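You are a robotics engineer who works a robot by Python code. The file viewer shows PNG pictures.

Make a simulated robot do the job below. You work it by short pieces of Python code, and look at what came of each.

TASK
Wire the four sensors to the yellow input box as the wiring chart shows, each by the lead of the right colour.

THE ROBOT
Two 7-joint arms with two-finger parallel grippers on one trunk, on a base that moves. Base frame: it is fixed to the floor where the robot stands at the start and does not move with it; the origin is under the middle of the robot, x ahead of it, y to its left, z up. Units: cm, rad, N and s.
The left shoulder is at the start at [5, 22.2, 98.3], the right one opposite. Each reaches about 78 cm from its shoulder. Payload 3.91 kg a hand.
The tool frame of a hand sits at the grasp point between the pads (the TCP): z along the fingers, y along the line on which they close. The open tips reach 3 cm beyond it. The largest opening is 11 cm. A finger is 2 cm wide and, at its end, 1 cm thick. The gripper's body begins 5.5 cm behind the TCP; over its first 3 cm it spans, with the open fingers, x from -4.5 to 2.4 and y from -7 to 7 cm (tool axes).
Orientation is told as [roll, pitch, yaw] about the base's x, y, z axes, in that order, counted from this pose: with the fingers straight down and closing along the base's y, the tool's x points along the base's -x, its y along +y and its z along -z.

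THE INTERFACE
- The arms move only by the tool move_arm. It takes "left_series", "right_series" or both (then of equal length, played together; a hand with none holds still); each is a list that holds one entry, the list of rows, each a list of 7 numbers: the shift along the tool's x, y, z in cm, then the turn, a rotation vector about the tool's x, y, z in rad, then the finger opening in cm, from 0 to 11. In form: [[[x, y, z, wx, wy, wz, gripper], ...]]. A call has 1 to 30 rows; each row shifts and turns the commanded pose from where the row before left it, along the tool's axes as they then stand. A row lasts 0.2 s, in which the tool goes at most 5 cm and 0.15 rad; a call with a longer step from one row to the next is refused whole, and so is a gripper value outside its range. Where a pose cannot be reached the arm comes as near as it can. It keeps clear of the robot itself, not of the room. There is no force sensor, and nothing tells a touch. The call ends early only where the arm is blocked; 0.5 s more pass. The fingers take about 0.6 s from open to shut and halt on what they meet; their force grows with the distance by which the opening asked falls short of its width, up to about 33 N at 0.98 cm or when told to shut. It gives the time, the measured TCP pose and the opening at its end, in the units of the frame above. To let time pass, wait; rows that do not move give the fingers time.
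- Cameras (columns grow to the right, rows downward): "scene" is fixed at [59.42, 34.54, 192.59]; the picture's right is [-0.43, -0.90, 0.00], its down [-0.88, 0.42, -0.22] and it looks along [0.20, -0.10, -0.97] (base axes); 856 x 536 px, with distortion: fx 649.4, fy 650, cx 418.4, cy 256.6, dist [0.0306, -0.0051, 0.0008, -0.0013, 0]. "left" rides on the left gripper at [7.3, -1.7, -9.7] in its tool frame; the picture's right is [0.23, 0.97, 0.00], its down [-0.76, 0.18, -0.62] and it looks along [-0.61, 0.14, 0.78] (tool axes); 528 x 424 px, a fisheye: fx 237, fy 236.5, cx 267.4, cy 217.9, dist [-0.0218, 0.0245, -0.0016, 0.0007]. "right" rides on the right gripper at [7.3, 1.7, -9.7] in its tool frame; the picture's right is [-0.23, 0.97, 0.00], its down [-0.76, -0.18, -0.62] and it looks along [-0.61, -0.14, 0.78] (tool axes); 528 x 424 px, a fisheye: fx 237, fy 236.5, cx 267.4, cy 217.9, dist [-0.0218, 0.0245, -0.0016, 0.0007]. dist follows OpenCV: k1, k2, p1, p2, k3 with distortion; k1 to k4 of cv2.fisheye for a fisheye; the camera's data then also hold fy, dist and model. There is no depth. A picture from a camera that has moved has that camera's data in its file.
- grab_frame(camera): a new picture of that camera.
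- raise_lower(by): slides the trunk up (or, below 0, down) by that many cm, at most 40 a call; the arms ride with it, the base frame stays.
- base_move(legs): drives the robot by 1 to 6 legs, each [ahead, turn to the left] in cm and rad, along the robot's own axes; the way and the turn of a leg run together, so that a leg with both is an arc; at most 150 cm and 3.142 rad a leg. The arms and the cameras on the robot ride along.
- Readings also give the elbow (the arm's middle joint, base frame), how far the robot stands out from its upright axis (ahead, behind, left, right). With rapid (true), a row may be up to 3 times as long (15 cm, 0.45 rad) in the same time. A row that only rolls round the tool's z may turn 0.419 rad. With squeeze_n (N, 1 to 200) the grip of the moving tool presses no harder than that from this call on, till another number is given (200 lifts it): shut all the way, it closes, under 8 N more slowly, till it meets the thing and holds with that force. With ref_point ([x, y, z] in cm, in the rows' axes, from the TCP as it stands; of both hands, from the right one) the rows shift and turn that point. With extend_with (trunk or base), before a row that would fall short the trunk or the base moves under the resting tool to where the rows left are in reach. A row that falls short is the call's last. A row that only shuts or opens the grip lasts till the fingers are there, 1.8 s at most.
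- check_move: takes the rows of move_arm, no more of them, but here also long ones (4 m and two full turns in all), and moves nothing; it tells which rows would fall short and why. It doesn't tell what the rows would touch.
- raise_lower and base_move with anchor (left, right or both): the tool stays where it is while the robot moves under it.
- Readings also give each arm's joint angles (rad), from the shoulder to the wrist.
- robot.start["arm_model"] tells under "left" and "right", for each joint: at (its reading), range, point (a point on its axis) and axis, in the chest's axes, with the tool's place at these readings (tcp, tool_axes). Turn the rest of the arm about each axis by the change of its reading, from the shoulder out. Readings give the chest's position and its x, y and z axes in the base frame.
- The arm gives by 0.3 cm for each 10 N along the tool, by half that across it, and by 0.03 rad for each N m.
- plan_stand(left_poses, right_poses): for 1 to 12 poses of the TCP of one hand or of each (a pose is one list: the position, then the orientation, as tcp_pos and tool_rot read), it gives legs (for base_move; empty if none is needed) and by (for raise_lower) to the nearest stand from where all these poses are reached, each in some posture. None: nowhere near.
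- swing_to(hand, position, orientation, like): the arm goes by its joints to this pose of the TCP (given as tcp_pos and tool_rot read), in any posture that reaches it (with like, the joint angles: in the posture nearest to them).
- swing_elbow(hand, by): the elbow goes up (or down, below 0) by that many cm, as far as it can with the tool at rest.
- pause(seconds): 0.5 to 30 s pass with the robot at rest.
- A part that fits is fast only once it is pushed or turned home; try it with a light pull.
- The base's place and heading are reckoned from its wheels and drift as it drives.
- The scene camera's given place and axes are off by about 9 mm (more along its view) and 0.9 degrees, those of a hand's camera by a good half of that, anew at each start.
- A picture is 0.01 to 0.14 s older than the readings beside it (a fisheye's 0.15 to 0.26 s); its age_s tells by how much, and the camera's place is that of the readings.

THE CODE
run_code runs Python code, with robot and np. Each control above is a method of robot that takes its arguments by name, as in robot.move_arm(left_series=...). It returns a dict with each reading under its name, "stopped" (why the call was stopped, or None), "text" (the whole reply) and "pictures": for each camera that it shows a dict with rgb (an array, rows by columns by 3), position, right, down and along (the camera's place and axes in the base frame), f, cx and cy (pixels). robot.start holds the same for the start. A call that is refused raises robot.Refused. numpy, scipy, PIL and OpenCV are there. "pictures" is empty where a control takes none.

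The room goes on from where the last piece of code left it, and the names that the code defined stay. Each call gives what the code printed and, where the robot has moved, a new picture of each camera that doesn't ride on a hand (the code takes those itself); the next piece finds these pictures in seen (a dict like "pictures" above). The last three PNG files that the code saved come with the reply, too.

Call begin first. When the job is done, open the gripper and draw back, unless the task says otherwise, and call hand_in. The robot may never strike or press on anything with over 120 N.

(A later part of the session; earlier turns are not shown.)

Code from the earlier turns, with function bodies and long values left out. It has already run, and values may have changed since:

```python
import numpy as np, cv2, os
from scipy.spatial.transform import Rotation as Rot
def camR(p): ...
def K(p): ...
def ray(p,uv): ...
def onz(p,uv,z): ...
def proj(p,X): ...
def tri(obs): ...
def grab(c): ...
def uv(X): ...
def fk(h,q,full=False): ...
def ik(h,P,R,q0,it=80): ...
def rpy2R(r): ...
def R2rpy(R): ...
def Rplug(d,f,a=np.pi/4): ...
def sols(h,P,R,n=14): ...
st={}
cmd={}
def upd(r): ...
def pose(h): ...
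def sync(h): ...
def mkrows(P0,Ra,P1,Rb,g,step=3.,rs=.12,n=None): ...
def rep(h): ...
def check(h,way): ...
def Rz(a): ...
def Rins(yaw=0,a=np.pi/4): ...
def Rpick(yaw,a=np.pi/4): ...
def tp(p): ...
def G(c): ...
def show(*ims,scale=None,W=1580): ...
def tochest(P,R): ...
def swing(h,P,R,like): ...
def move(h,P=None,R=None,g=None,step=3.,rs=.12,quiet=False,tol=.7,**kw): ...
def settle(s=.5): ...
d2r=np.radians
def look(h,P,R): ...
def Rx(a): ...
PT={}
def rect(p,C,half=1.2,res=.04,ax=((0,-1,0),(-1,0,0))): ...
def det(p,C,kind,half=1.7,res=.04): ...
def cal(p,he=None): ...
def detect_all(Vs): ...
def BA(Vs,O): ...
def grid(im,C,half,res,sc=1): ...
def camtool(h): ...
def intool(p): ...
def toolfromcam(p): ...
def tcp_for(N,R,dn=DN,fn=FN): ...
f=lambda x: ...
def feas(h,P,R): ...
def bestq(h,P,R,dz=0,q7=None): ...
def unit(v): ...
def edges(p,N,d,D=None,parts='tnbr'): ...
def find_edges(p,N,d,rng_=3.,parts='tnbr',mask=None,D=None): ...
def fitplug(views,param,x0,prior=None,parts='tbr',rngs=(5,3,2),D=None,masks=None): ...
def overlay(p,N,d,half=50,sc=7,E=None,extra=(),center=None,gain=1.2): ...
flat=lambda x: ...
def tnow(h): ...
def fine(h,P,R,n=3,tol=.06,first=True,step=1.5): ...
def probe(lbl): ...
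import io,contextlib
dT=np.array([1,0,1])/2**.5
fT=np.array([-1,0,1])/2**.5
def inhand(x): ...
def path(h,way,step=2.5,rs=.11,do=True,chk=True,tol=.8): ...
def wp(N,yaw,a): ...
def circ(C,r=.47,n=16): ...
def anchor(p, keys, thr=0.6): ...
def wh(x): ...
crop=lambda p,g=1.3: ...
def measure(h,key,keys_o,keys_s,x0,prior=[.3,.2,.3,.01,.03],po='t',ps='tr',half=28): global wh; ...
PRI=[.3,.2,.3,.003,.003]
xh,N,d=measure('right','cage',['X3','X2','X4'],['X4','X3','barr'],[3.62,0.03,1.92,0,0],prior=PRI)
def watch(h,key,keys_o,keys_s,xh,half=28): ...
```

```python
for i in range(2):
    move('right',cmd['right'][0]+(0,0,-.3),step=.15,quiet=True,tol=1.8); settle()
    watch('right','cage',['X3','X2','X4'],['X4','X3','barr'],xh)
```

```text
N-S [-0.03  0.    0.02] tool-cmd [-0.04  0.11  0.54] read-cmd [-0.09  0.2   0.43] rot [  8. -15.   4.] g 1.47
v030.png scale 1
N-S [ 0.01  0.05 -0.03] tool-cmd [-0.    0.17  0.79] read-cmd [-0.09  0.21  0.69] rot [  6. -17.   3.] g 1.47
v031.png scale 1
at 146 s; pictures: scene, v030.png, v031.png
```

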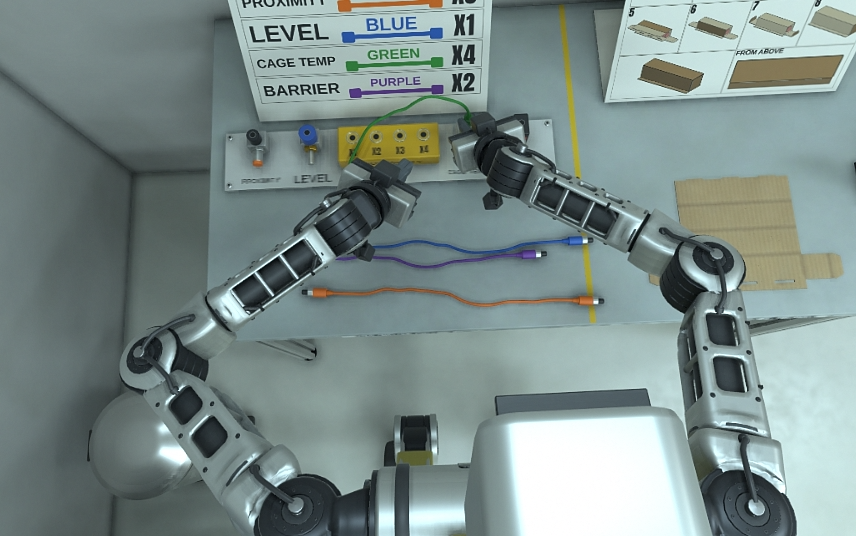

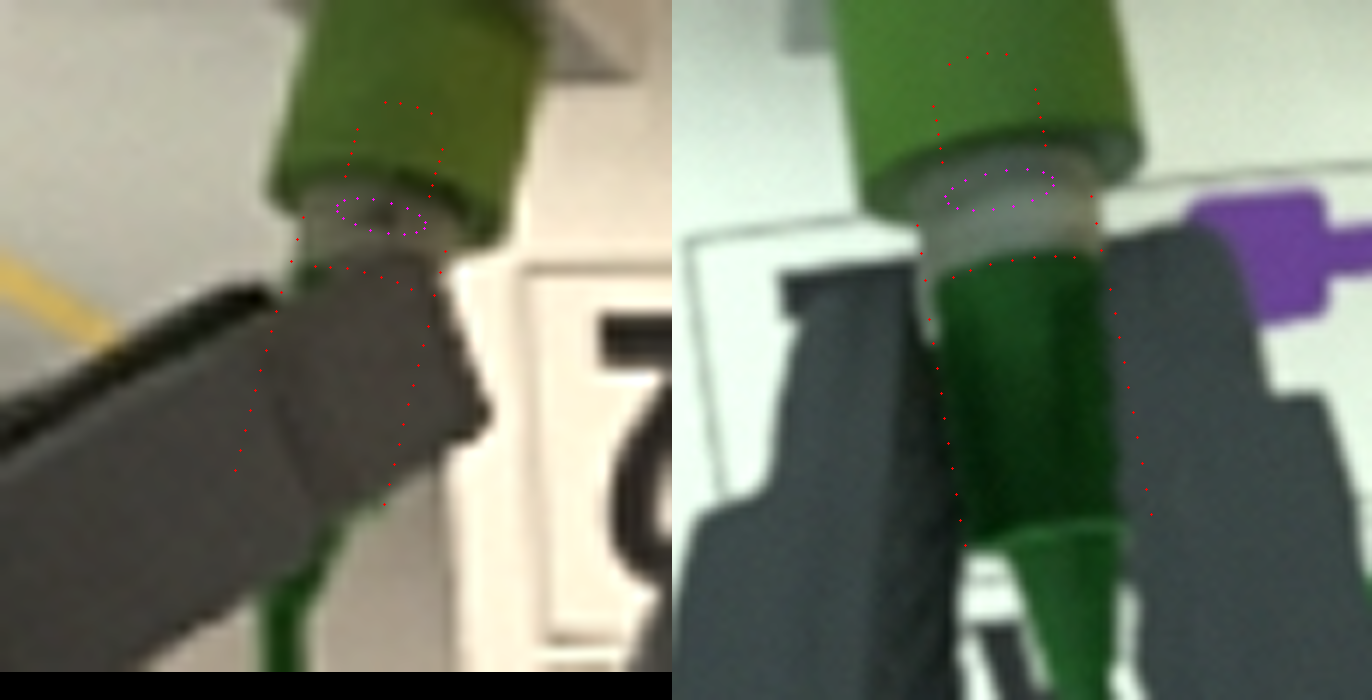

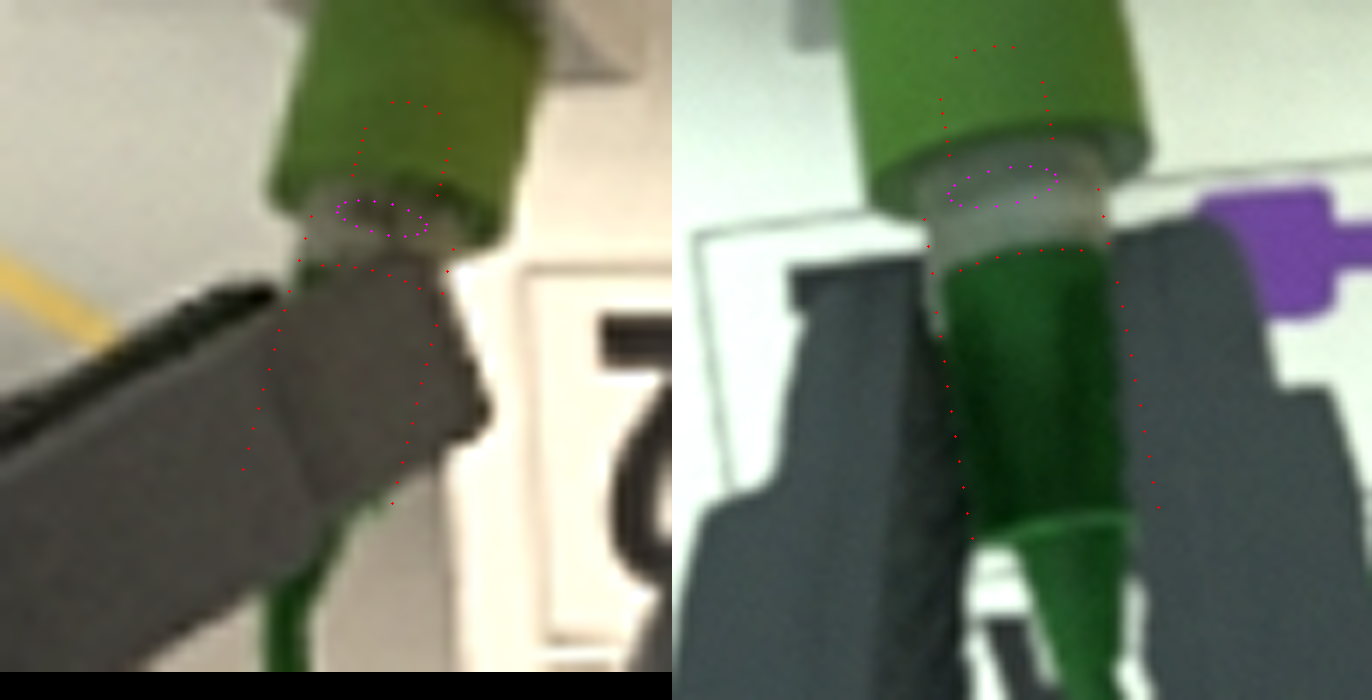

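```python
move('right',cmd['right'][0]+(0,0,.85),step=.3,quiet=True,tol=1.8); settle()
watch('right','cage',['X3','X2','X4'],['X4','X3','barr'],xh)
move('right',cmd['right'][0]+(0,0,.22),step=.12,quiet=True,tol=1.8); settle()
watch('right','cage',['X3','X2','X4'],['X4','X3','barr'],xh)
```

```text
N-S [-0.03  0.01 -0.02] tool-cmd [-0.01  0.14 -0.02] read-cmd [-0.05  0.22 -0.14] rot [ 4. -6.  2.] g 1.47
v032.png scale 1
N-S [-0.02  0.01 -0.02] tool-cmd [ 0.02  0.14 -0.24] read-cmd [-0.04  0.22 -0.35] rot [ 5. -2.  2.] g 1.47
v033.png scale 1
at 149 s; pictures: scene, v032.png, v033.png
```

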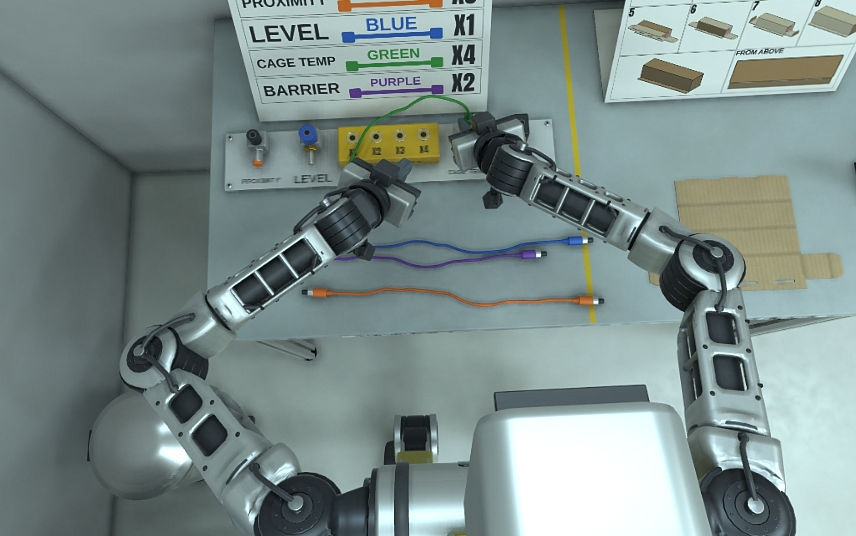

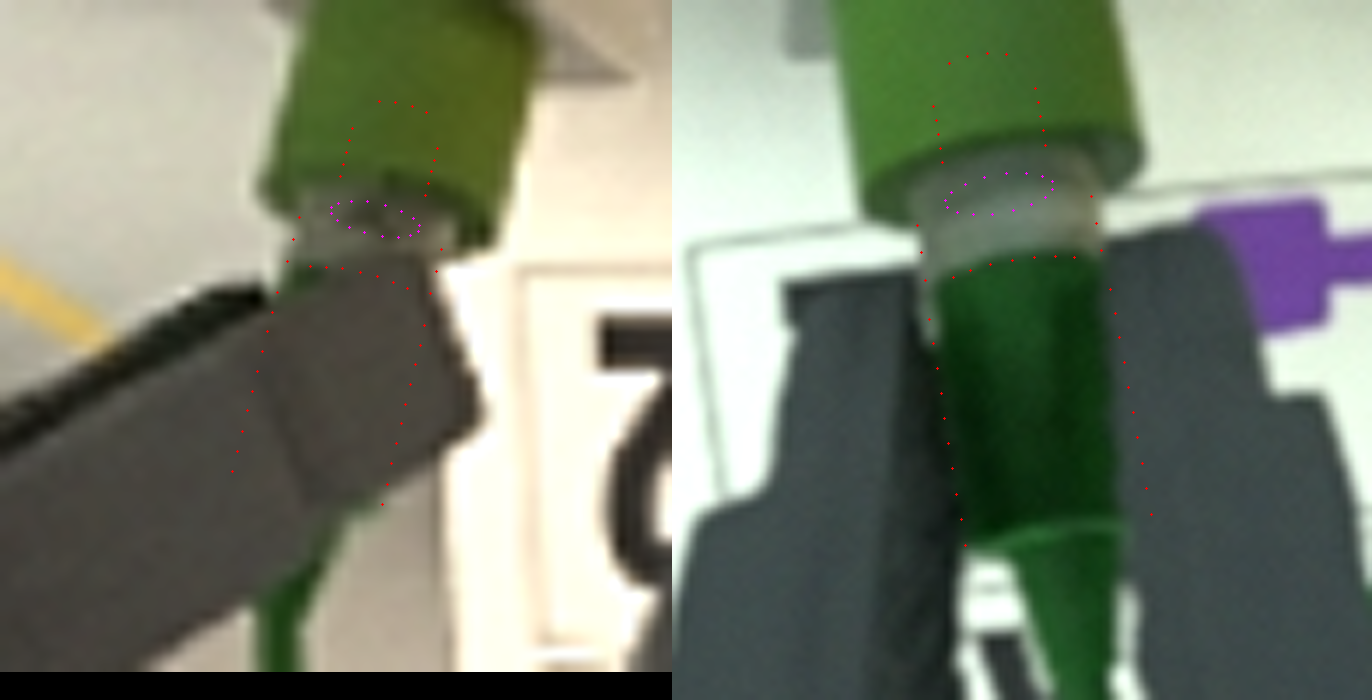

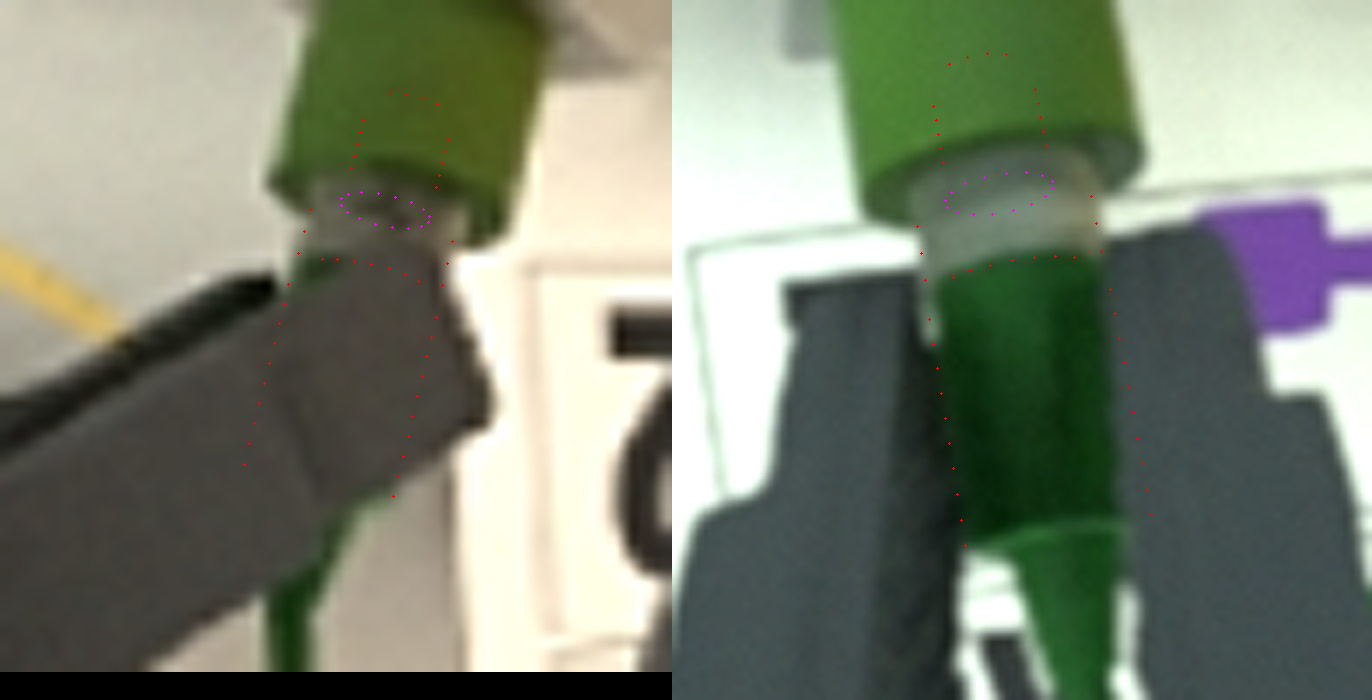

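```python
def release(h,g=3.0,back=6):
    move(h,g=g,quiet=True); settle(.5)
    P,R=cmd[h]; f=R@fT
    move(h,P-3*f+(0,0,1),step=1.,quiet=True); move(h,P-back*f+(0,0,back*.7),step=2.)
move('right',cmd['right'][0]+(0,0,-.25),quiet=True)
release('right')
path('right',[((72,34,102),Rins(.5,d2r(55)))])
path('left',[((72,66,100),Rins(-.3,d2r(75)))]); move('left',g=3.6,quiet=True)
settle(); a=cal(G('left')); b=cal(G('right')); show(a['rgb'],b['rgb'])
```

```text
right P [81.03 43.66 94.3 ] err [ 0.03 -0.14  0.01] rot err [-2.  6.  4.] g 3.02 q [ 1.25  0.41 -1.53  1.59  0.59 -1.05  1.1 ] elb [ 55.78  13.66 110.63] chest 119.49 
right P [ 72.08  33.86 102.33] err [ 0.08 -0.14  0.33] rot err [-2. -3. -1.] g 3.02 q [ 1.45  0.85 -1.48  2.05  1.08 -1.15  0.78] elb [ 50.05   2.63 117.09] chest 119.53 
left P [71.96 65.92 99.81] err [-0.04 -0.08 -0.19] rot err [-2.  0.  1.] g 0.0 q [ 1.22  0.85 -1.16  1.87  1.23 -1.55  0.64] elb [ 49.18  89.36 112.95] chest 119.53 
v034.png scale 1.496
at 157 s; pictures: scene, v034.png
```

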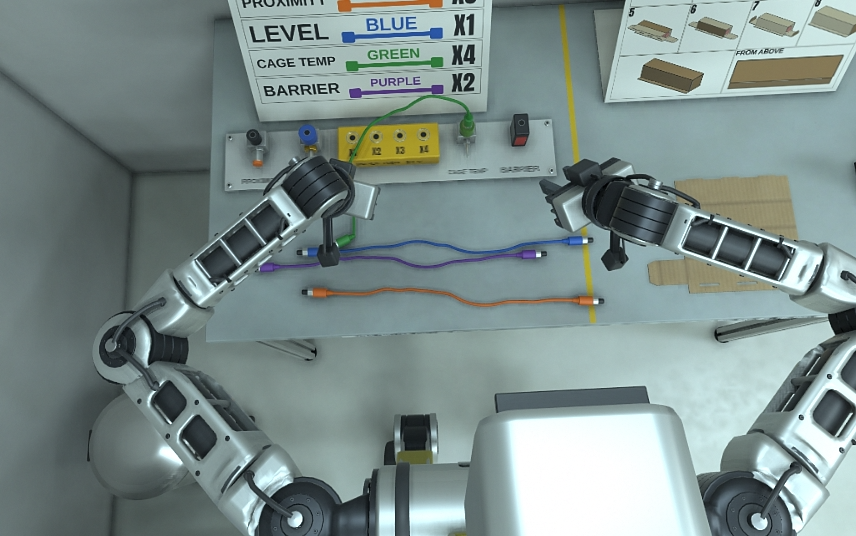

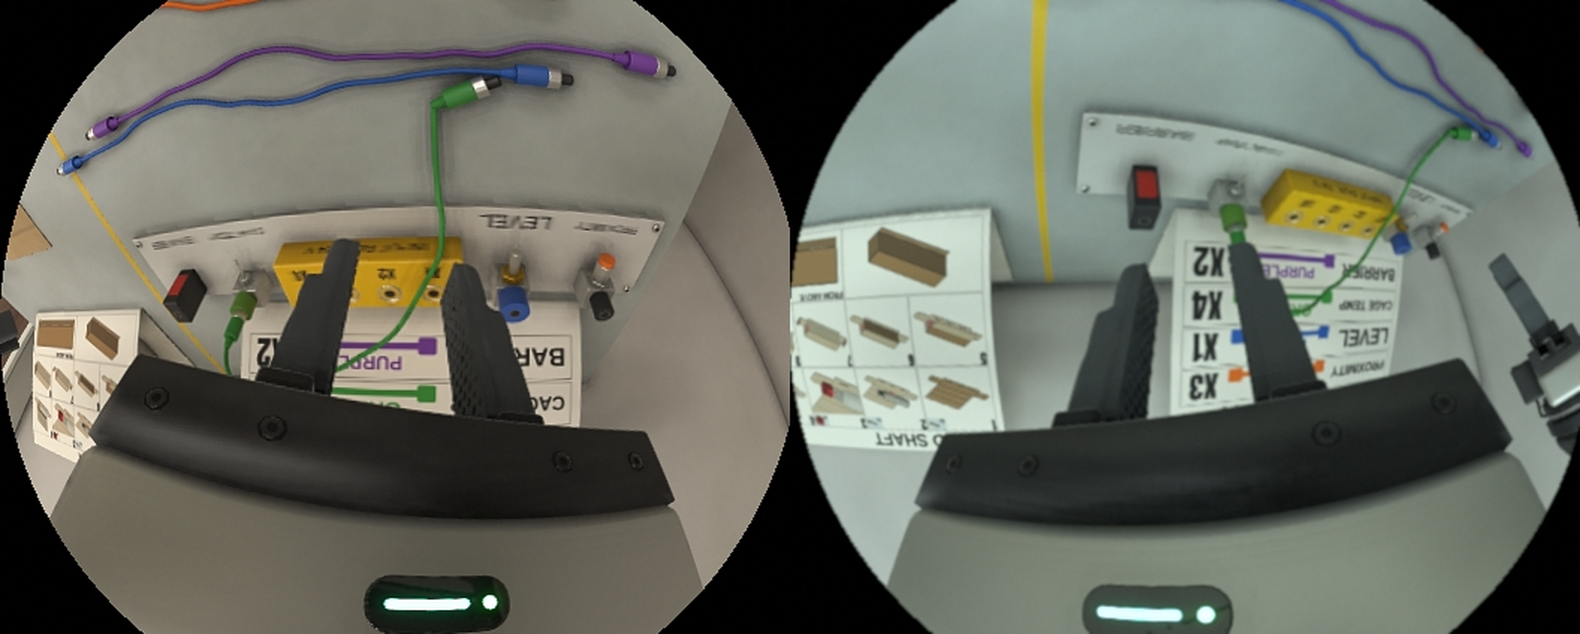

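```python
ZP=80.65
A_,B_=onz(a,np.array((498,83))/1.496,ZP),onz(a,np.array((443,100))/1.496,ZP); d=unit(A_-B_); x=[*(A_-1.15*d)[:2],np.arctan2(d[1],d[0])]; print(x)
x=fitplug([a],flat,x,rngs=(4,2.5,2)); print(x)
C=np.array([70,69.5,80.4]); 
show(overlay(a,*flat(x),E=fitplug.E[0],half=50,sc=7),grid(rect(a,C,5.5,.016),C,5.5,.016),scale=1)
N,d=flat(x)
for h in('left','right'):
    for dz in(0,4,-6): print(h,dz,bestq(h,tcp_for(N,Rpick(x[2])),Rpick(x[2]),dz))
# tri with right view
xx=fitplug([a,b],lambda x:(x[:3],unit([np.cos(x[3]),np.sin(x[3]),x[4]])),[x[0],x[1],ZP,x[2],0],parts=['tbr','b'],rngs=(3,2)); print(xx)
```

```text
[np.float64(69.67852037085291), np.float64(70.64112278042126), np.float64(1.9275044609619818)]
fit n [41] med 0.11
[69.42 70.77  2.  ]
v035.png scale 1
left 0 (np.float64(0.30732130679040015), array([ 1.37,  0.13, -2.18,  0.92,  1.55, -1.7 , -0.3 ]), array([33.91, 24.52, -7.  ]))
left 4 (np.float64(0.3619797862501284), array([ 1.26,  0.06, -2.19,  0.73,  1.53, -1.65, -0.36]), array([ 33.02,  22.43, -10.23]))
left -6 (np.float64(0.28973805023530974), array([ 1.57,  0.17, -2.27,  1.1 ,  1.71, -1.72, -0.26]), array([34.6 , 25.69, -1.36]))
right 0 (-1, None, None)
right 4 (-1, None, None)
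right -6 (-1, None, None)
fit n [41, 20] med 0.28
[69.38 70.77 80.79  2.01  0.02]
at 157 s; pictures: v035.png
```

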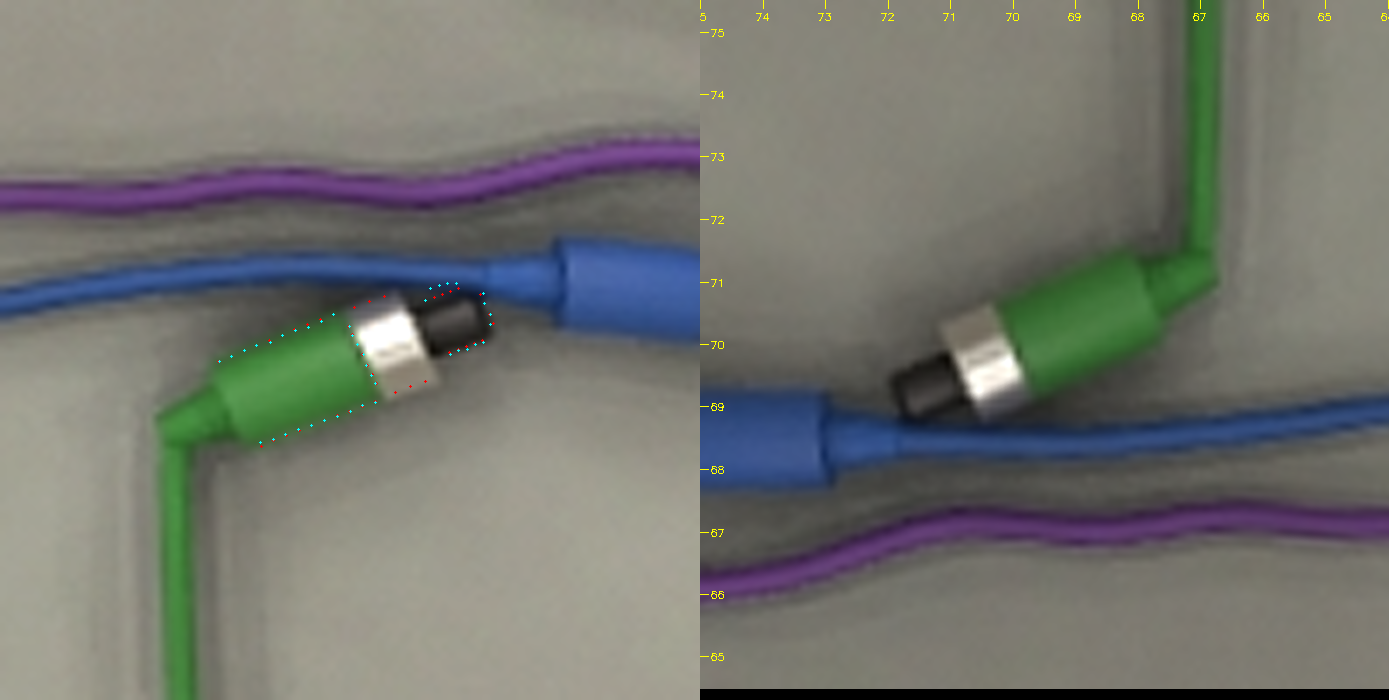

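```python
ZP=80.75; FN=2.15
def tcp_for(N,R,dn=3.6,fn=2.05):
    return np.array(N,float)-dn*(R@dT)-fn*(R@fT)
path('right',[((68,26,104),Rins(.5,d2r(55)))])
N,d=flat(x); R=Rpick(x[2]); P=tcp_for(N,R,fn=FN)
move('left',g=2.6,quiet=True)
yw=x[2]-np.pi
path('left',[((70,66,99),Rins(-.7,d2r(100))),(P+(0,0,10),R),(P+(0,0,3),R)])
settle(); p=cal(G('left')); x=fitplug([p],flat,x,rngs=(6,3,2)); print(x, toolfromcam(p)[0]-cmd['left'][0])
show(overlay(p,*flat(x),E=fitplug.E[0],half=70,sc=5),p['rgb'],scale=1)
```

```text
right P [ 68.03  25.88 104.06] err [ 0.03 -0.12  0.06] rot err [-1. -3.  1.] g 3.02 q [ 1.45  1.18 -1.43  2.23  1.22 -1.1   0.61] elb [ 42.07  -3.02 117.93] chest 119.53 
left P [70.62 67.32 85.63] err [-0.3  -0.18 -0.27] rot err [ 1.  4. -2.] g 2.59 q [ 1.4   0.2  -2.07  1.03  1.49 -1.79 -0.27] elb [ 58.17  71.93 113.46] chest 119.52 
fit n [37] med 0.29
[69.3  70.78  2.  ] [-0.28 -0.27 -0.27]
v036.png scale 1
at 163 s; pictures: scene, v036.png
```

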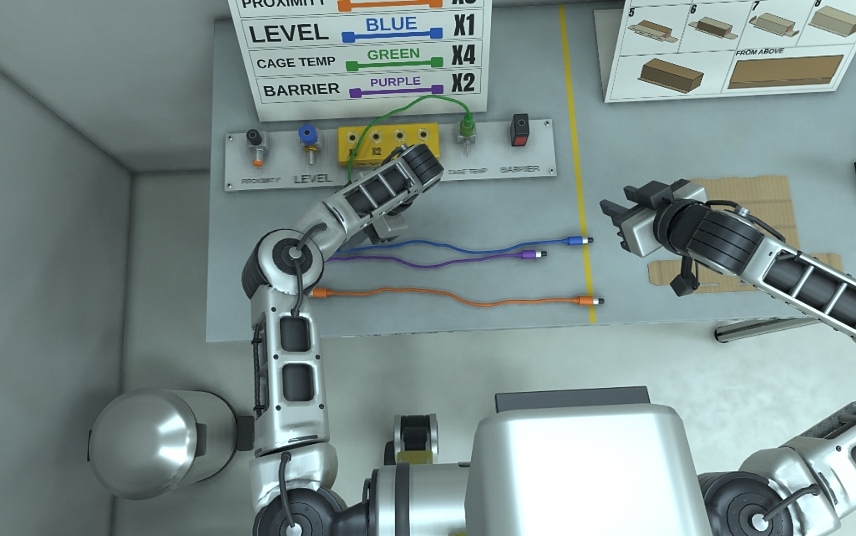

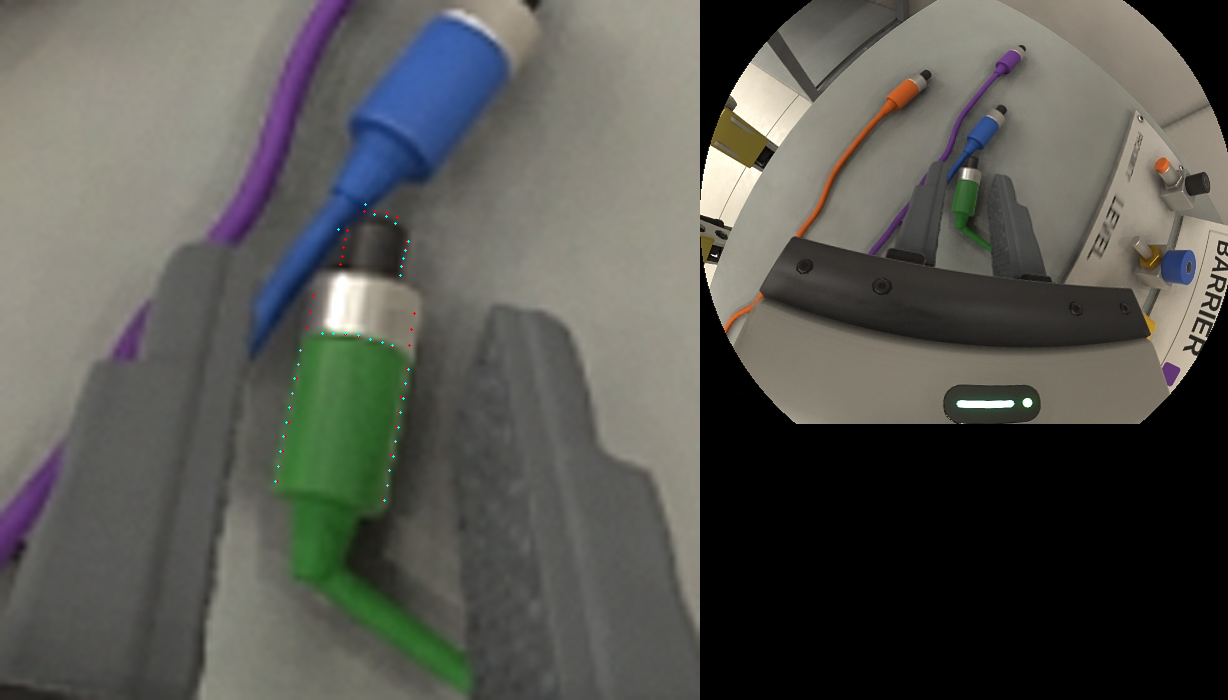

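```python
def approach(h,x,dz,side=0.,rngs=(4,2.5,2),parts='tbr',dn=3.6):
    # one relative correction: bring the TCP dz above the grasp pose
    settle(.5); p=cal(G(h)); x=fitplug([p],flat,x,rngs=rngs,parts=parts); Tp,Tr=toolfromcam(p)
    N,d=flat(x); R=Rpick(x[2]); P=tcp_for(N,R,dn=dn,fn=FN)+side*R[:,1]+(0,0,dz)
    cur=Tp.copy(); cur[2]=.65*Tp[2]+.35*pose(h)[0][2]
    print('plug',x,'shift',P-cur,'tool-cmd',cur-cmd[h][0]); approach.p=p
    move(h,cmd[h][0]+P-cur,R,step=.7,quiet=True); return x
print(R[:,1])
x=approach('left',x,1.3,side=.28)
x=approach('left',x,0.,side=.28)
settle(); p=cal(G('left')); xx=fitplug([p],flat,x,rngs=(4,2.5,2)); Tp,Tr=toolfromcam(p); print(xx,'tcp z',Tp[2],pose('left')[0][2],cmd['left'][0][2])
show(overlay(p,*flat(xx),E=fitplug.E[0],half=70,sc=5),p['rgb'],scale=1)
```

```text
[0.91 0.42 0.  ]
fit n [40] med 0.21
plug [69.29 70.78  2.  ] shift [ 0.4   0.39 -1.45] tool-cmd [-0.27 -0.26 -0.25]
fit n [40] med 0.24
plug [69.35 70.9   2.  ] shift [-0.06 -0.12 -1.45] tool-cmd [-0.17 -0.03 -0.1 ]
fit n [41] med 0.3
[69.31 70.76  1.99] tcp z 82.98247987435039 83.2 82.99750283902112
v037.png scale 1
at 166 s; pictures: scene, v037.png
```

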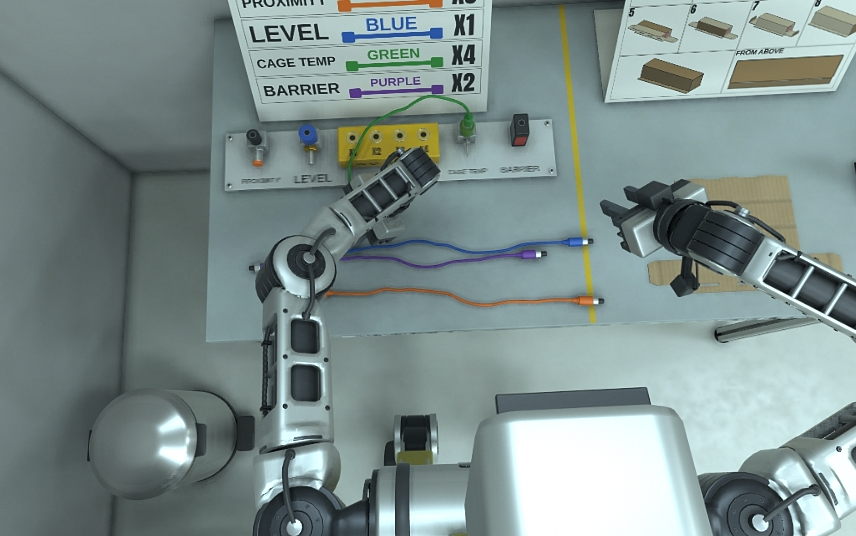

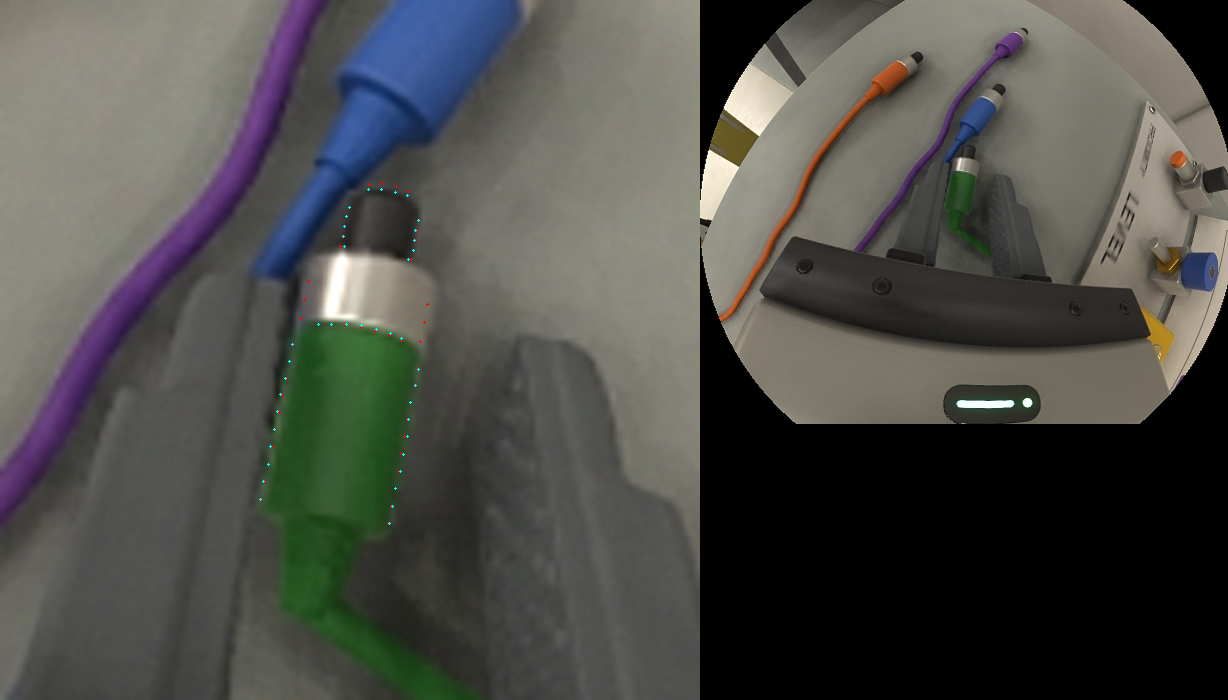

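```python
move('left',g=2.0,quiet=True); settle(.5)
move('left',cmd['left'][0]+(0,0,-.05),quiet=True)
move('left',g=0,quiet=True); settle(.5); rep('left'); g1,T1=tnow('left'); print(T1[0])
move('left',cmd['left'][0]+(1,0,3),step=1.); settle(); g2,T2=tnow('left')
q=intool(g2); xh=fitplug([q],inhand,[3.6,0,2.15,0,0],prior=[1,1,.3,.05,.003],parts='tnr',rngs=(5,3,2)); print(xh)
show(overlay(q,*inhand(xh),E=fitplug.E[0],half=60,sc=6),g2['rgb'],scale=1)
```

```text
left P [71.08 67.65 83.26] err [-0.19 -0.13  0.31] rot err [2. 8. 2.] g 1.43 q [ 1.33  0.16 -2.08  0.9   1.46 -1.76 -0.32] elb [ 57.79  70.98 111.56] chest 119.52 
[71.1  67.7  83.11]
left P [72.11 67.57 86.  ] err [-0.16 -0.2   0.05] rot err [-1.  1.  4.] g 1.4 q [ 1.41  0.17 -2.09  0.94  1.51 -1.78 -0.33] elb [ 58.48  71.12 113.69] chest 119.35 
fit n [26] med 0.38
[ 3.76  0.11  2.91 -0.05  0.  ]
v038.png scale 1
at 171 s; pictures: scene, v038.png
```

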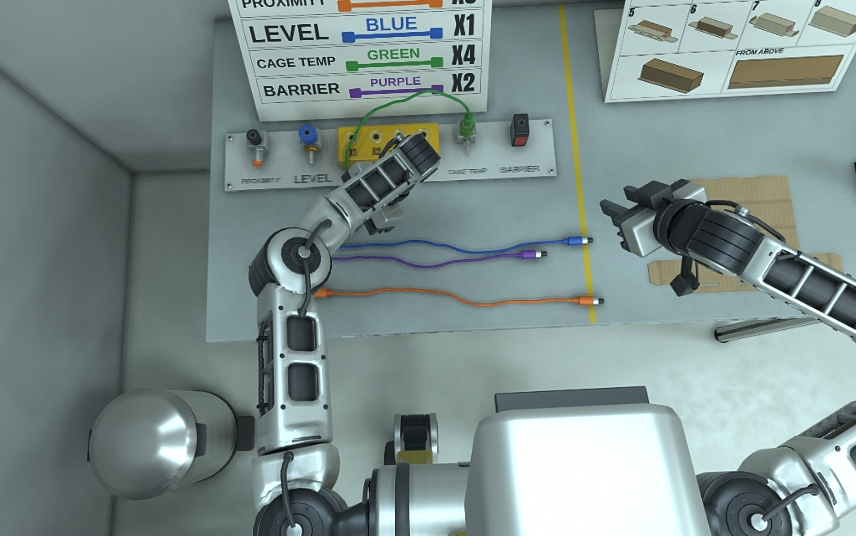

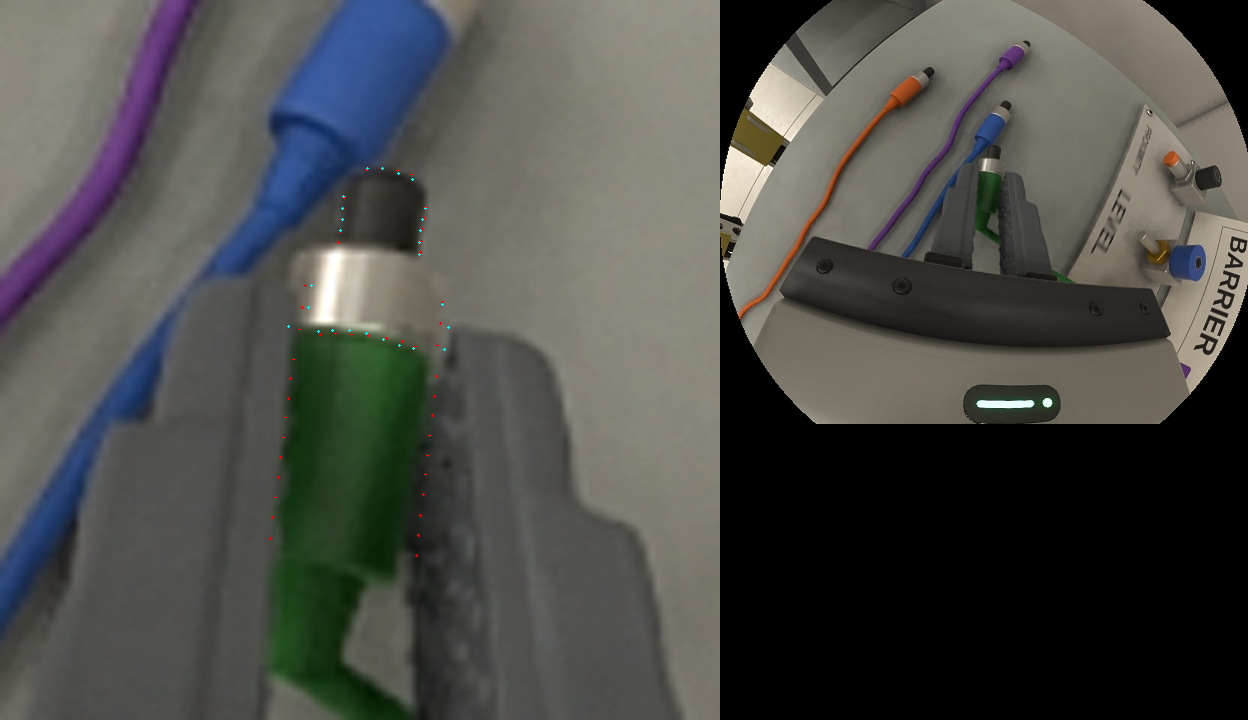

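```python
x=np.array([74.,69.5,1.75]); N,d=flat(x); R=Rpick(x[2])
P=tcp_for(N,R,fn=2.5)+(.15,.15,0)
path('left',[(P+(0,0,2),R)]); move('left',P+(0,0,.05),step=.5); settle()
p0=cal(G('left')); print(toolfromcam(p0)[0])
move('left',g=2.6,quiet=True); settle(.6)
p=cal(G('left')); x=fitplug([p],flat,x,rngs=(6,3,2)); print(x,toolfromcam(p)[0])
show(overlay(p0,*flat(x),half=70,sc=5),overlay(p,*flat(x),E=fitplug.E[0],half=70,sc=5),scale=1)
```

```text
left P [74.87 65.98 85.14] err [ 0.08 -0.13 -0.11] rot err [-1. -2. -6.] g 1.4 q [ 1.4   0.09 -2.13  0.9   1.4  -1.69 -0.51] elb [ 58.55  69.03 113.42] chest 119.6 
left P [74.81 66.11 83.15] err [ 0.02  0.   -0.15] rot err [-2. -3. -0.] g 1.4 q [ 1.35  0.06 -2.14  0.83  1.38 -1.67 -0.52] elb [ 58.07  68.32 111.77] chest 119.6 
[74.78 66.05 83.15]
fit n [41] med 0.3
[74.24 69.65  1.71] [74.78 66.06 83.15]
v039.png scale 1
at 174 s; pictures: scene, v039.png
```

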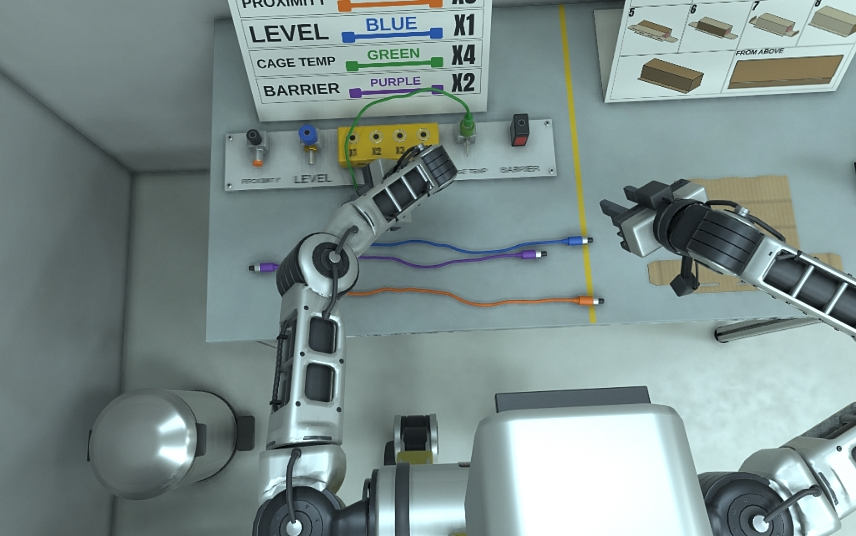

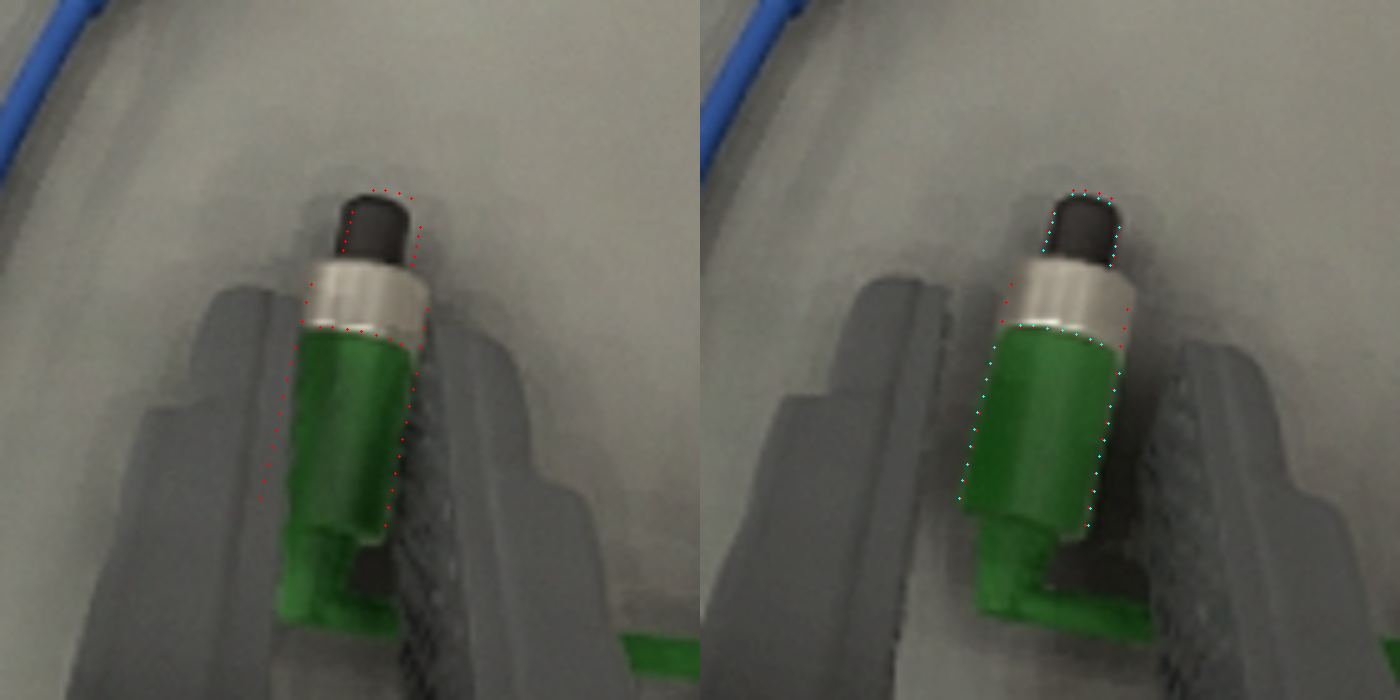

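```python
FN=2.1
x=approach('left',x,0.)
def grasp(h,lift=(0,0,3)):
    settle(); g0,T0=tnow(h); print('z cam',T0[0][2],'read',pose(h)[0][2],'cmd',cmd[h][0][2])
    move(h,g=0,quiet=True); settle(.5); g1,T1=tnow(h); print('z cam',T1[0][2],'read',pose(h)[0][2],'g',st[h+'_grip_width'])
    move(h,cmd[h][0]+lift,step=1.); settle(); g2,T2=tnow(h)
    q=intool(g2); xh=fitplug([q],inhand,[3.6,0,2.05,0,0],prior=[1,1,.02,.003,.003],parts='tr',rngs=(5,3,2)); print(xh)
    show(overlay(intool(g0),*inhand(xh),half=60,sc=5),overlay(q,*inhand(xh),E=fitplug.E[0],half=60,sc=5),scale=1); return xh
xh=grasp('left')
```

```text
fit n [41] med 0.3
plug [74.24 69.65  1.71] shift [-0.03  0.03 -0.3 ] tool-cmd [-0.01 -0.05 -0.15]
z cam 82.88055007072116 read 82.92 cmd 83.00216111354638
z cam 82.88054189068464 read 82.93 g 1.42
left P [74.84 66.19 85.93] err [ 0.08  0.05 -0.07] rot err [-1. -2.  1.] g 1.42 q [ 1.43  0.11 -2.15  0.96  1.4  -1.68 -0.5 ] elb [ 58.43  69.73 114.6 ] chest 119.78 
fit n [21] med 0.19
[ 3.55 -0.01  2.06  0.    0.  ]
v040.png scale 1
at 179 s; pictures: scene, v040.png
```

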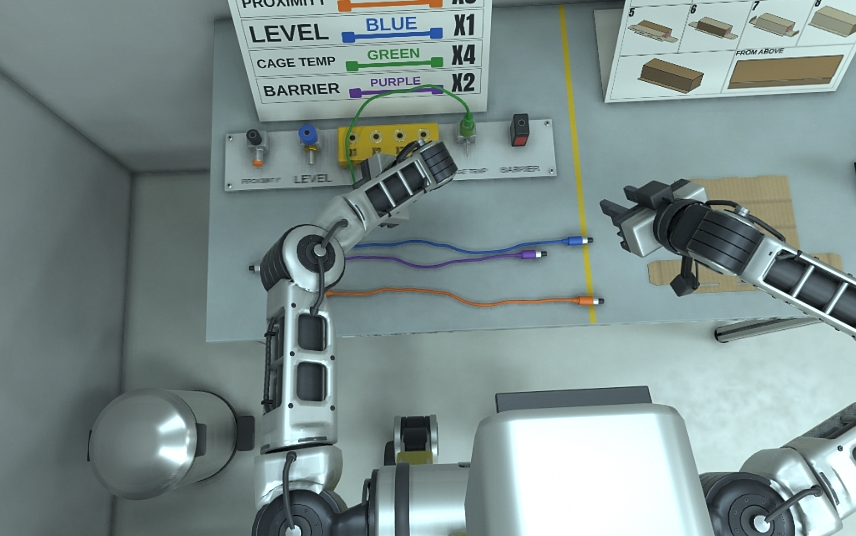

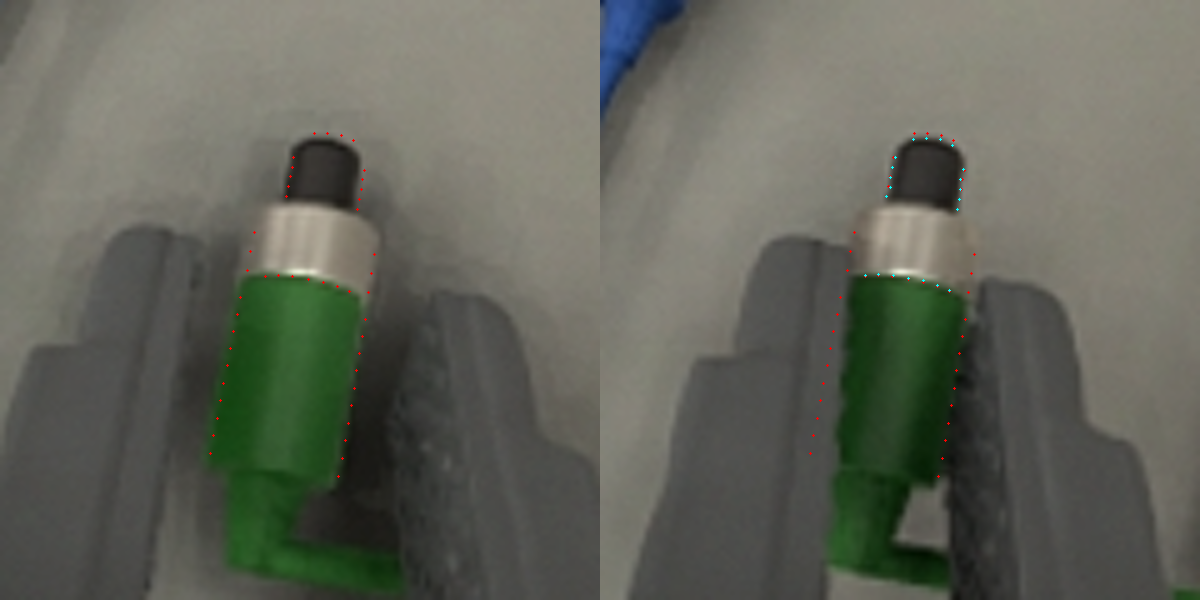

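```python
S=PT['X4']
path('left',[wp((74,68,88),-1.35,125),wp((75,65,92),-1.0,95),wp((78,60,93),-.6,65),wp((83,56,91),-.3,45),wp(S+(0,0,5),-.3,45),wp(S+(0,0,2.2),-.3,45)])
move('right',g=0,quiet=True)
path('right',[((76,39,96),Rins(.45,d2r(42)))])
settle(); a=cal(G('left')); b=cal(G('right')); show(a['rgb'],b['rgb'])
```

```text
left P [85.9  54.63 90.13] err [-0.24  0.06 -0.08] rot err [-4.  5. -6.] g 1.42 q [ 1.3   0.47 -1.72  1.36  0.69 -0.72  1.05] elb [ 55.63  79.62 112.85] chest 120.3 
right P [76.03 39.13 95.99] err [ 0.03  0.13 -0.01] rot err [ 1.  0. -1.] g 0.0 q [ 1.19  0.68 -1.5   1.91  0.54 -0.96  1.02] elb [ 51.39   6.39 111.08] chest 120.3 
v041.png scale 1.496
at 187 s; pictures: scene, v041.png
```

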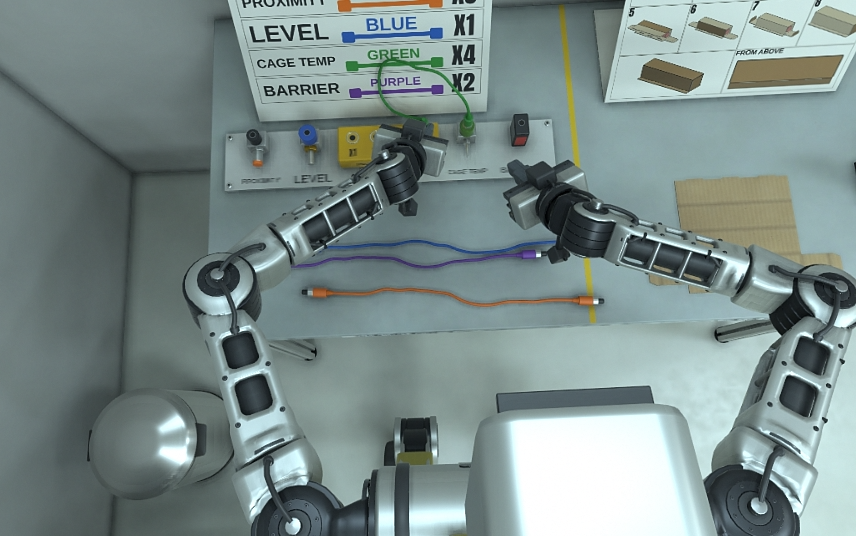

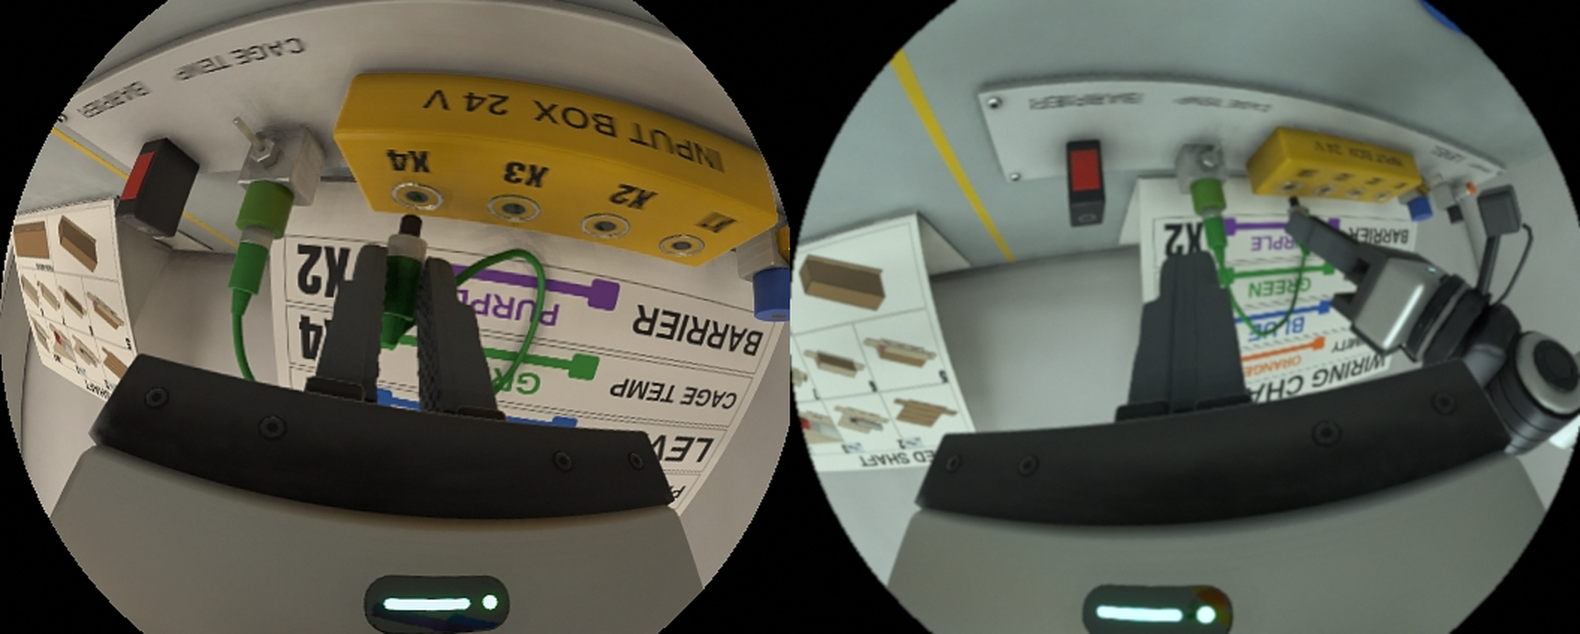

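```python
xh,N,d=measure('left','X4',['X4','X3','barr'],['X4','X3','X2'],[3.55,0,2.06,0,0],prior=PRI,half=28)
a2,b2=measure.v
ax=np.array([N+s*d for s in np.arange(-5,1.3,.25)])
show(overlay(a2,N,d,half=40,sc=11,extra=[circ(S),ax],center=S+(0,0,4),gain=1.5),scale=1)
```

```text
X4 score 0.95 dpx [0.21 0.46]
    X3 score 0.92 dpx [-0.6   0.73]
    barr score 0.65 dpx [-0.35  0.35]
   shift [-0.01  0.01 -0.06]
    X4 score 0.98 dpx [-0.47 -1.54]
    X3 score 0.96 dpx [-0.62 -1.39]
    X2 score 0.96 dpx [-0.56 -1.2 ]
   shift [0.03 0.04 0.09]
fit n [14, 19] med 0.32
inhand [3.53 0.01 2.1  0.   0.  ] N-S [-0.04 -0.02  2.2 ] tip-S [-0.04 -0.02  1.05] d [-0. -0. -1.] tool-cmd [-0.06  0.   -0.06]
v042.png scale 1
v043.png scale 1
at 187 s; pictures: v042.png, v043.png
```

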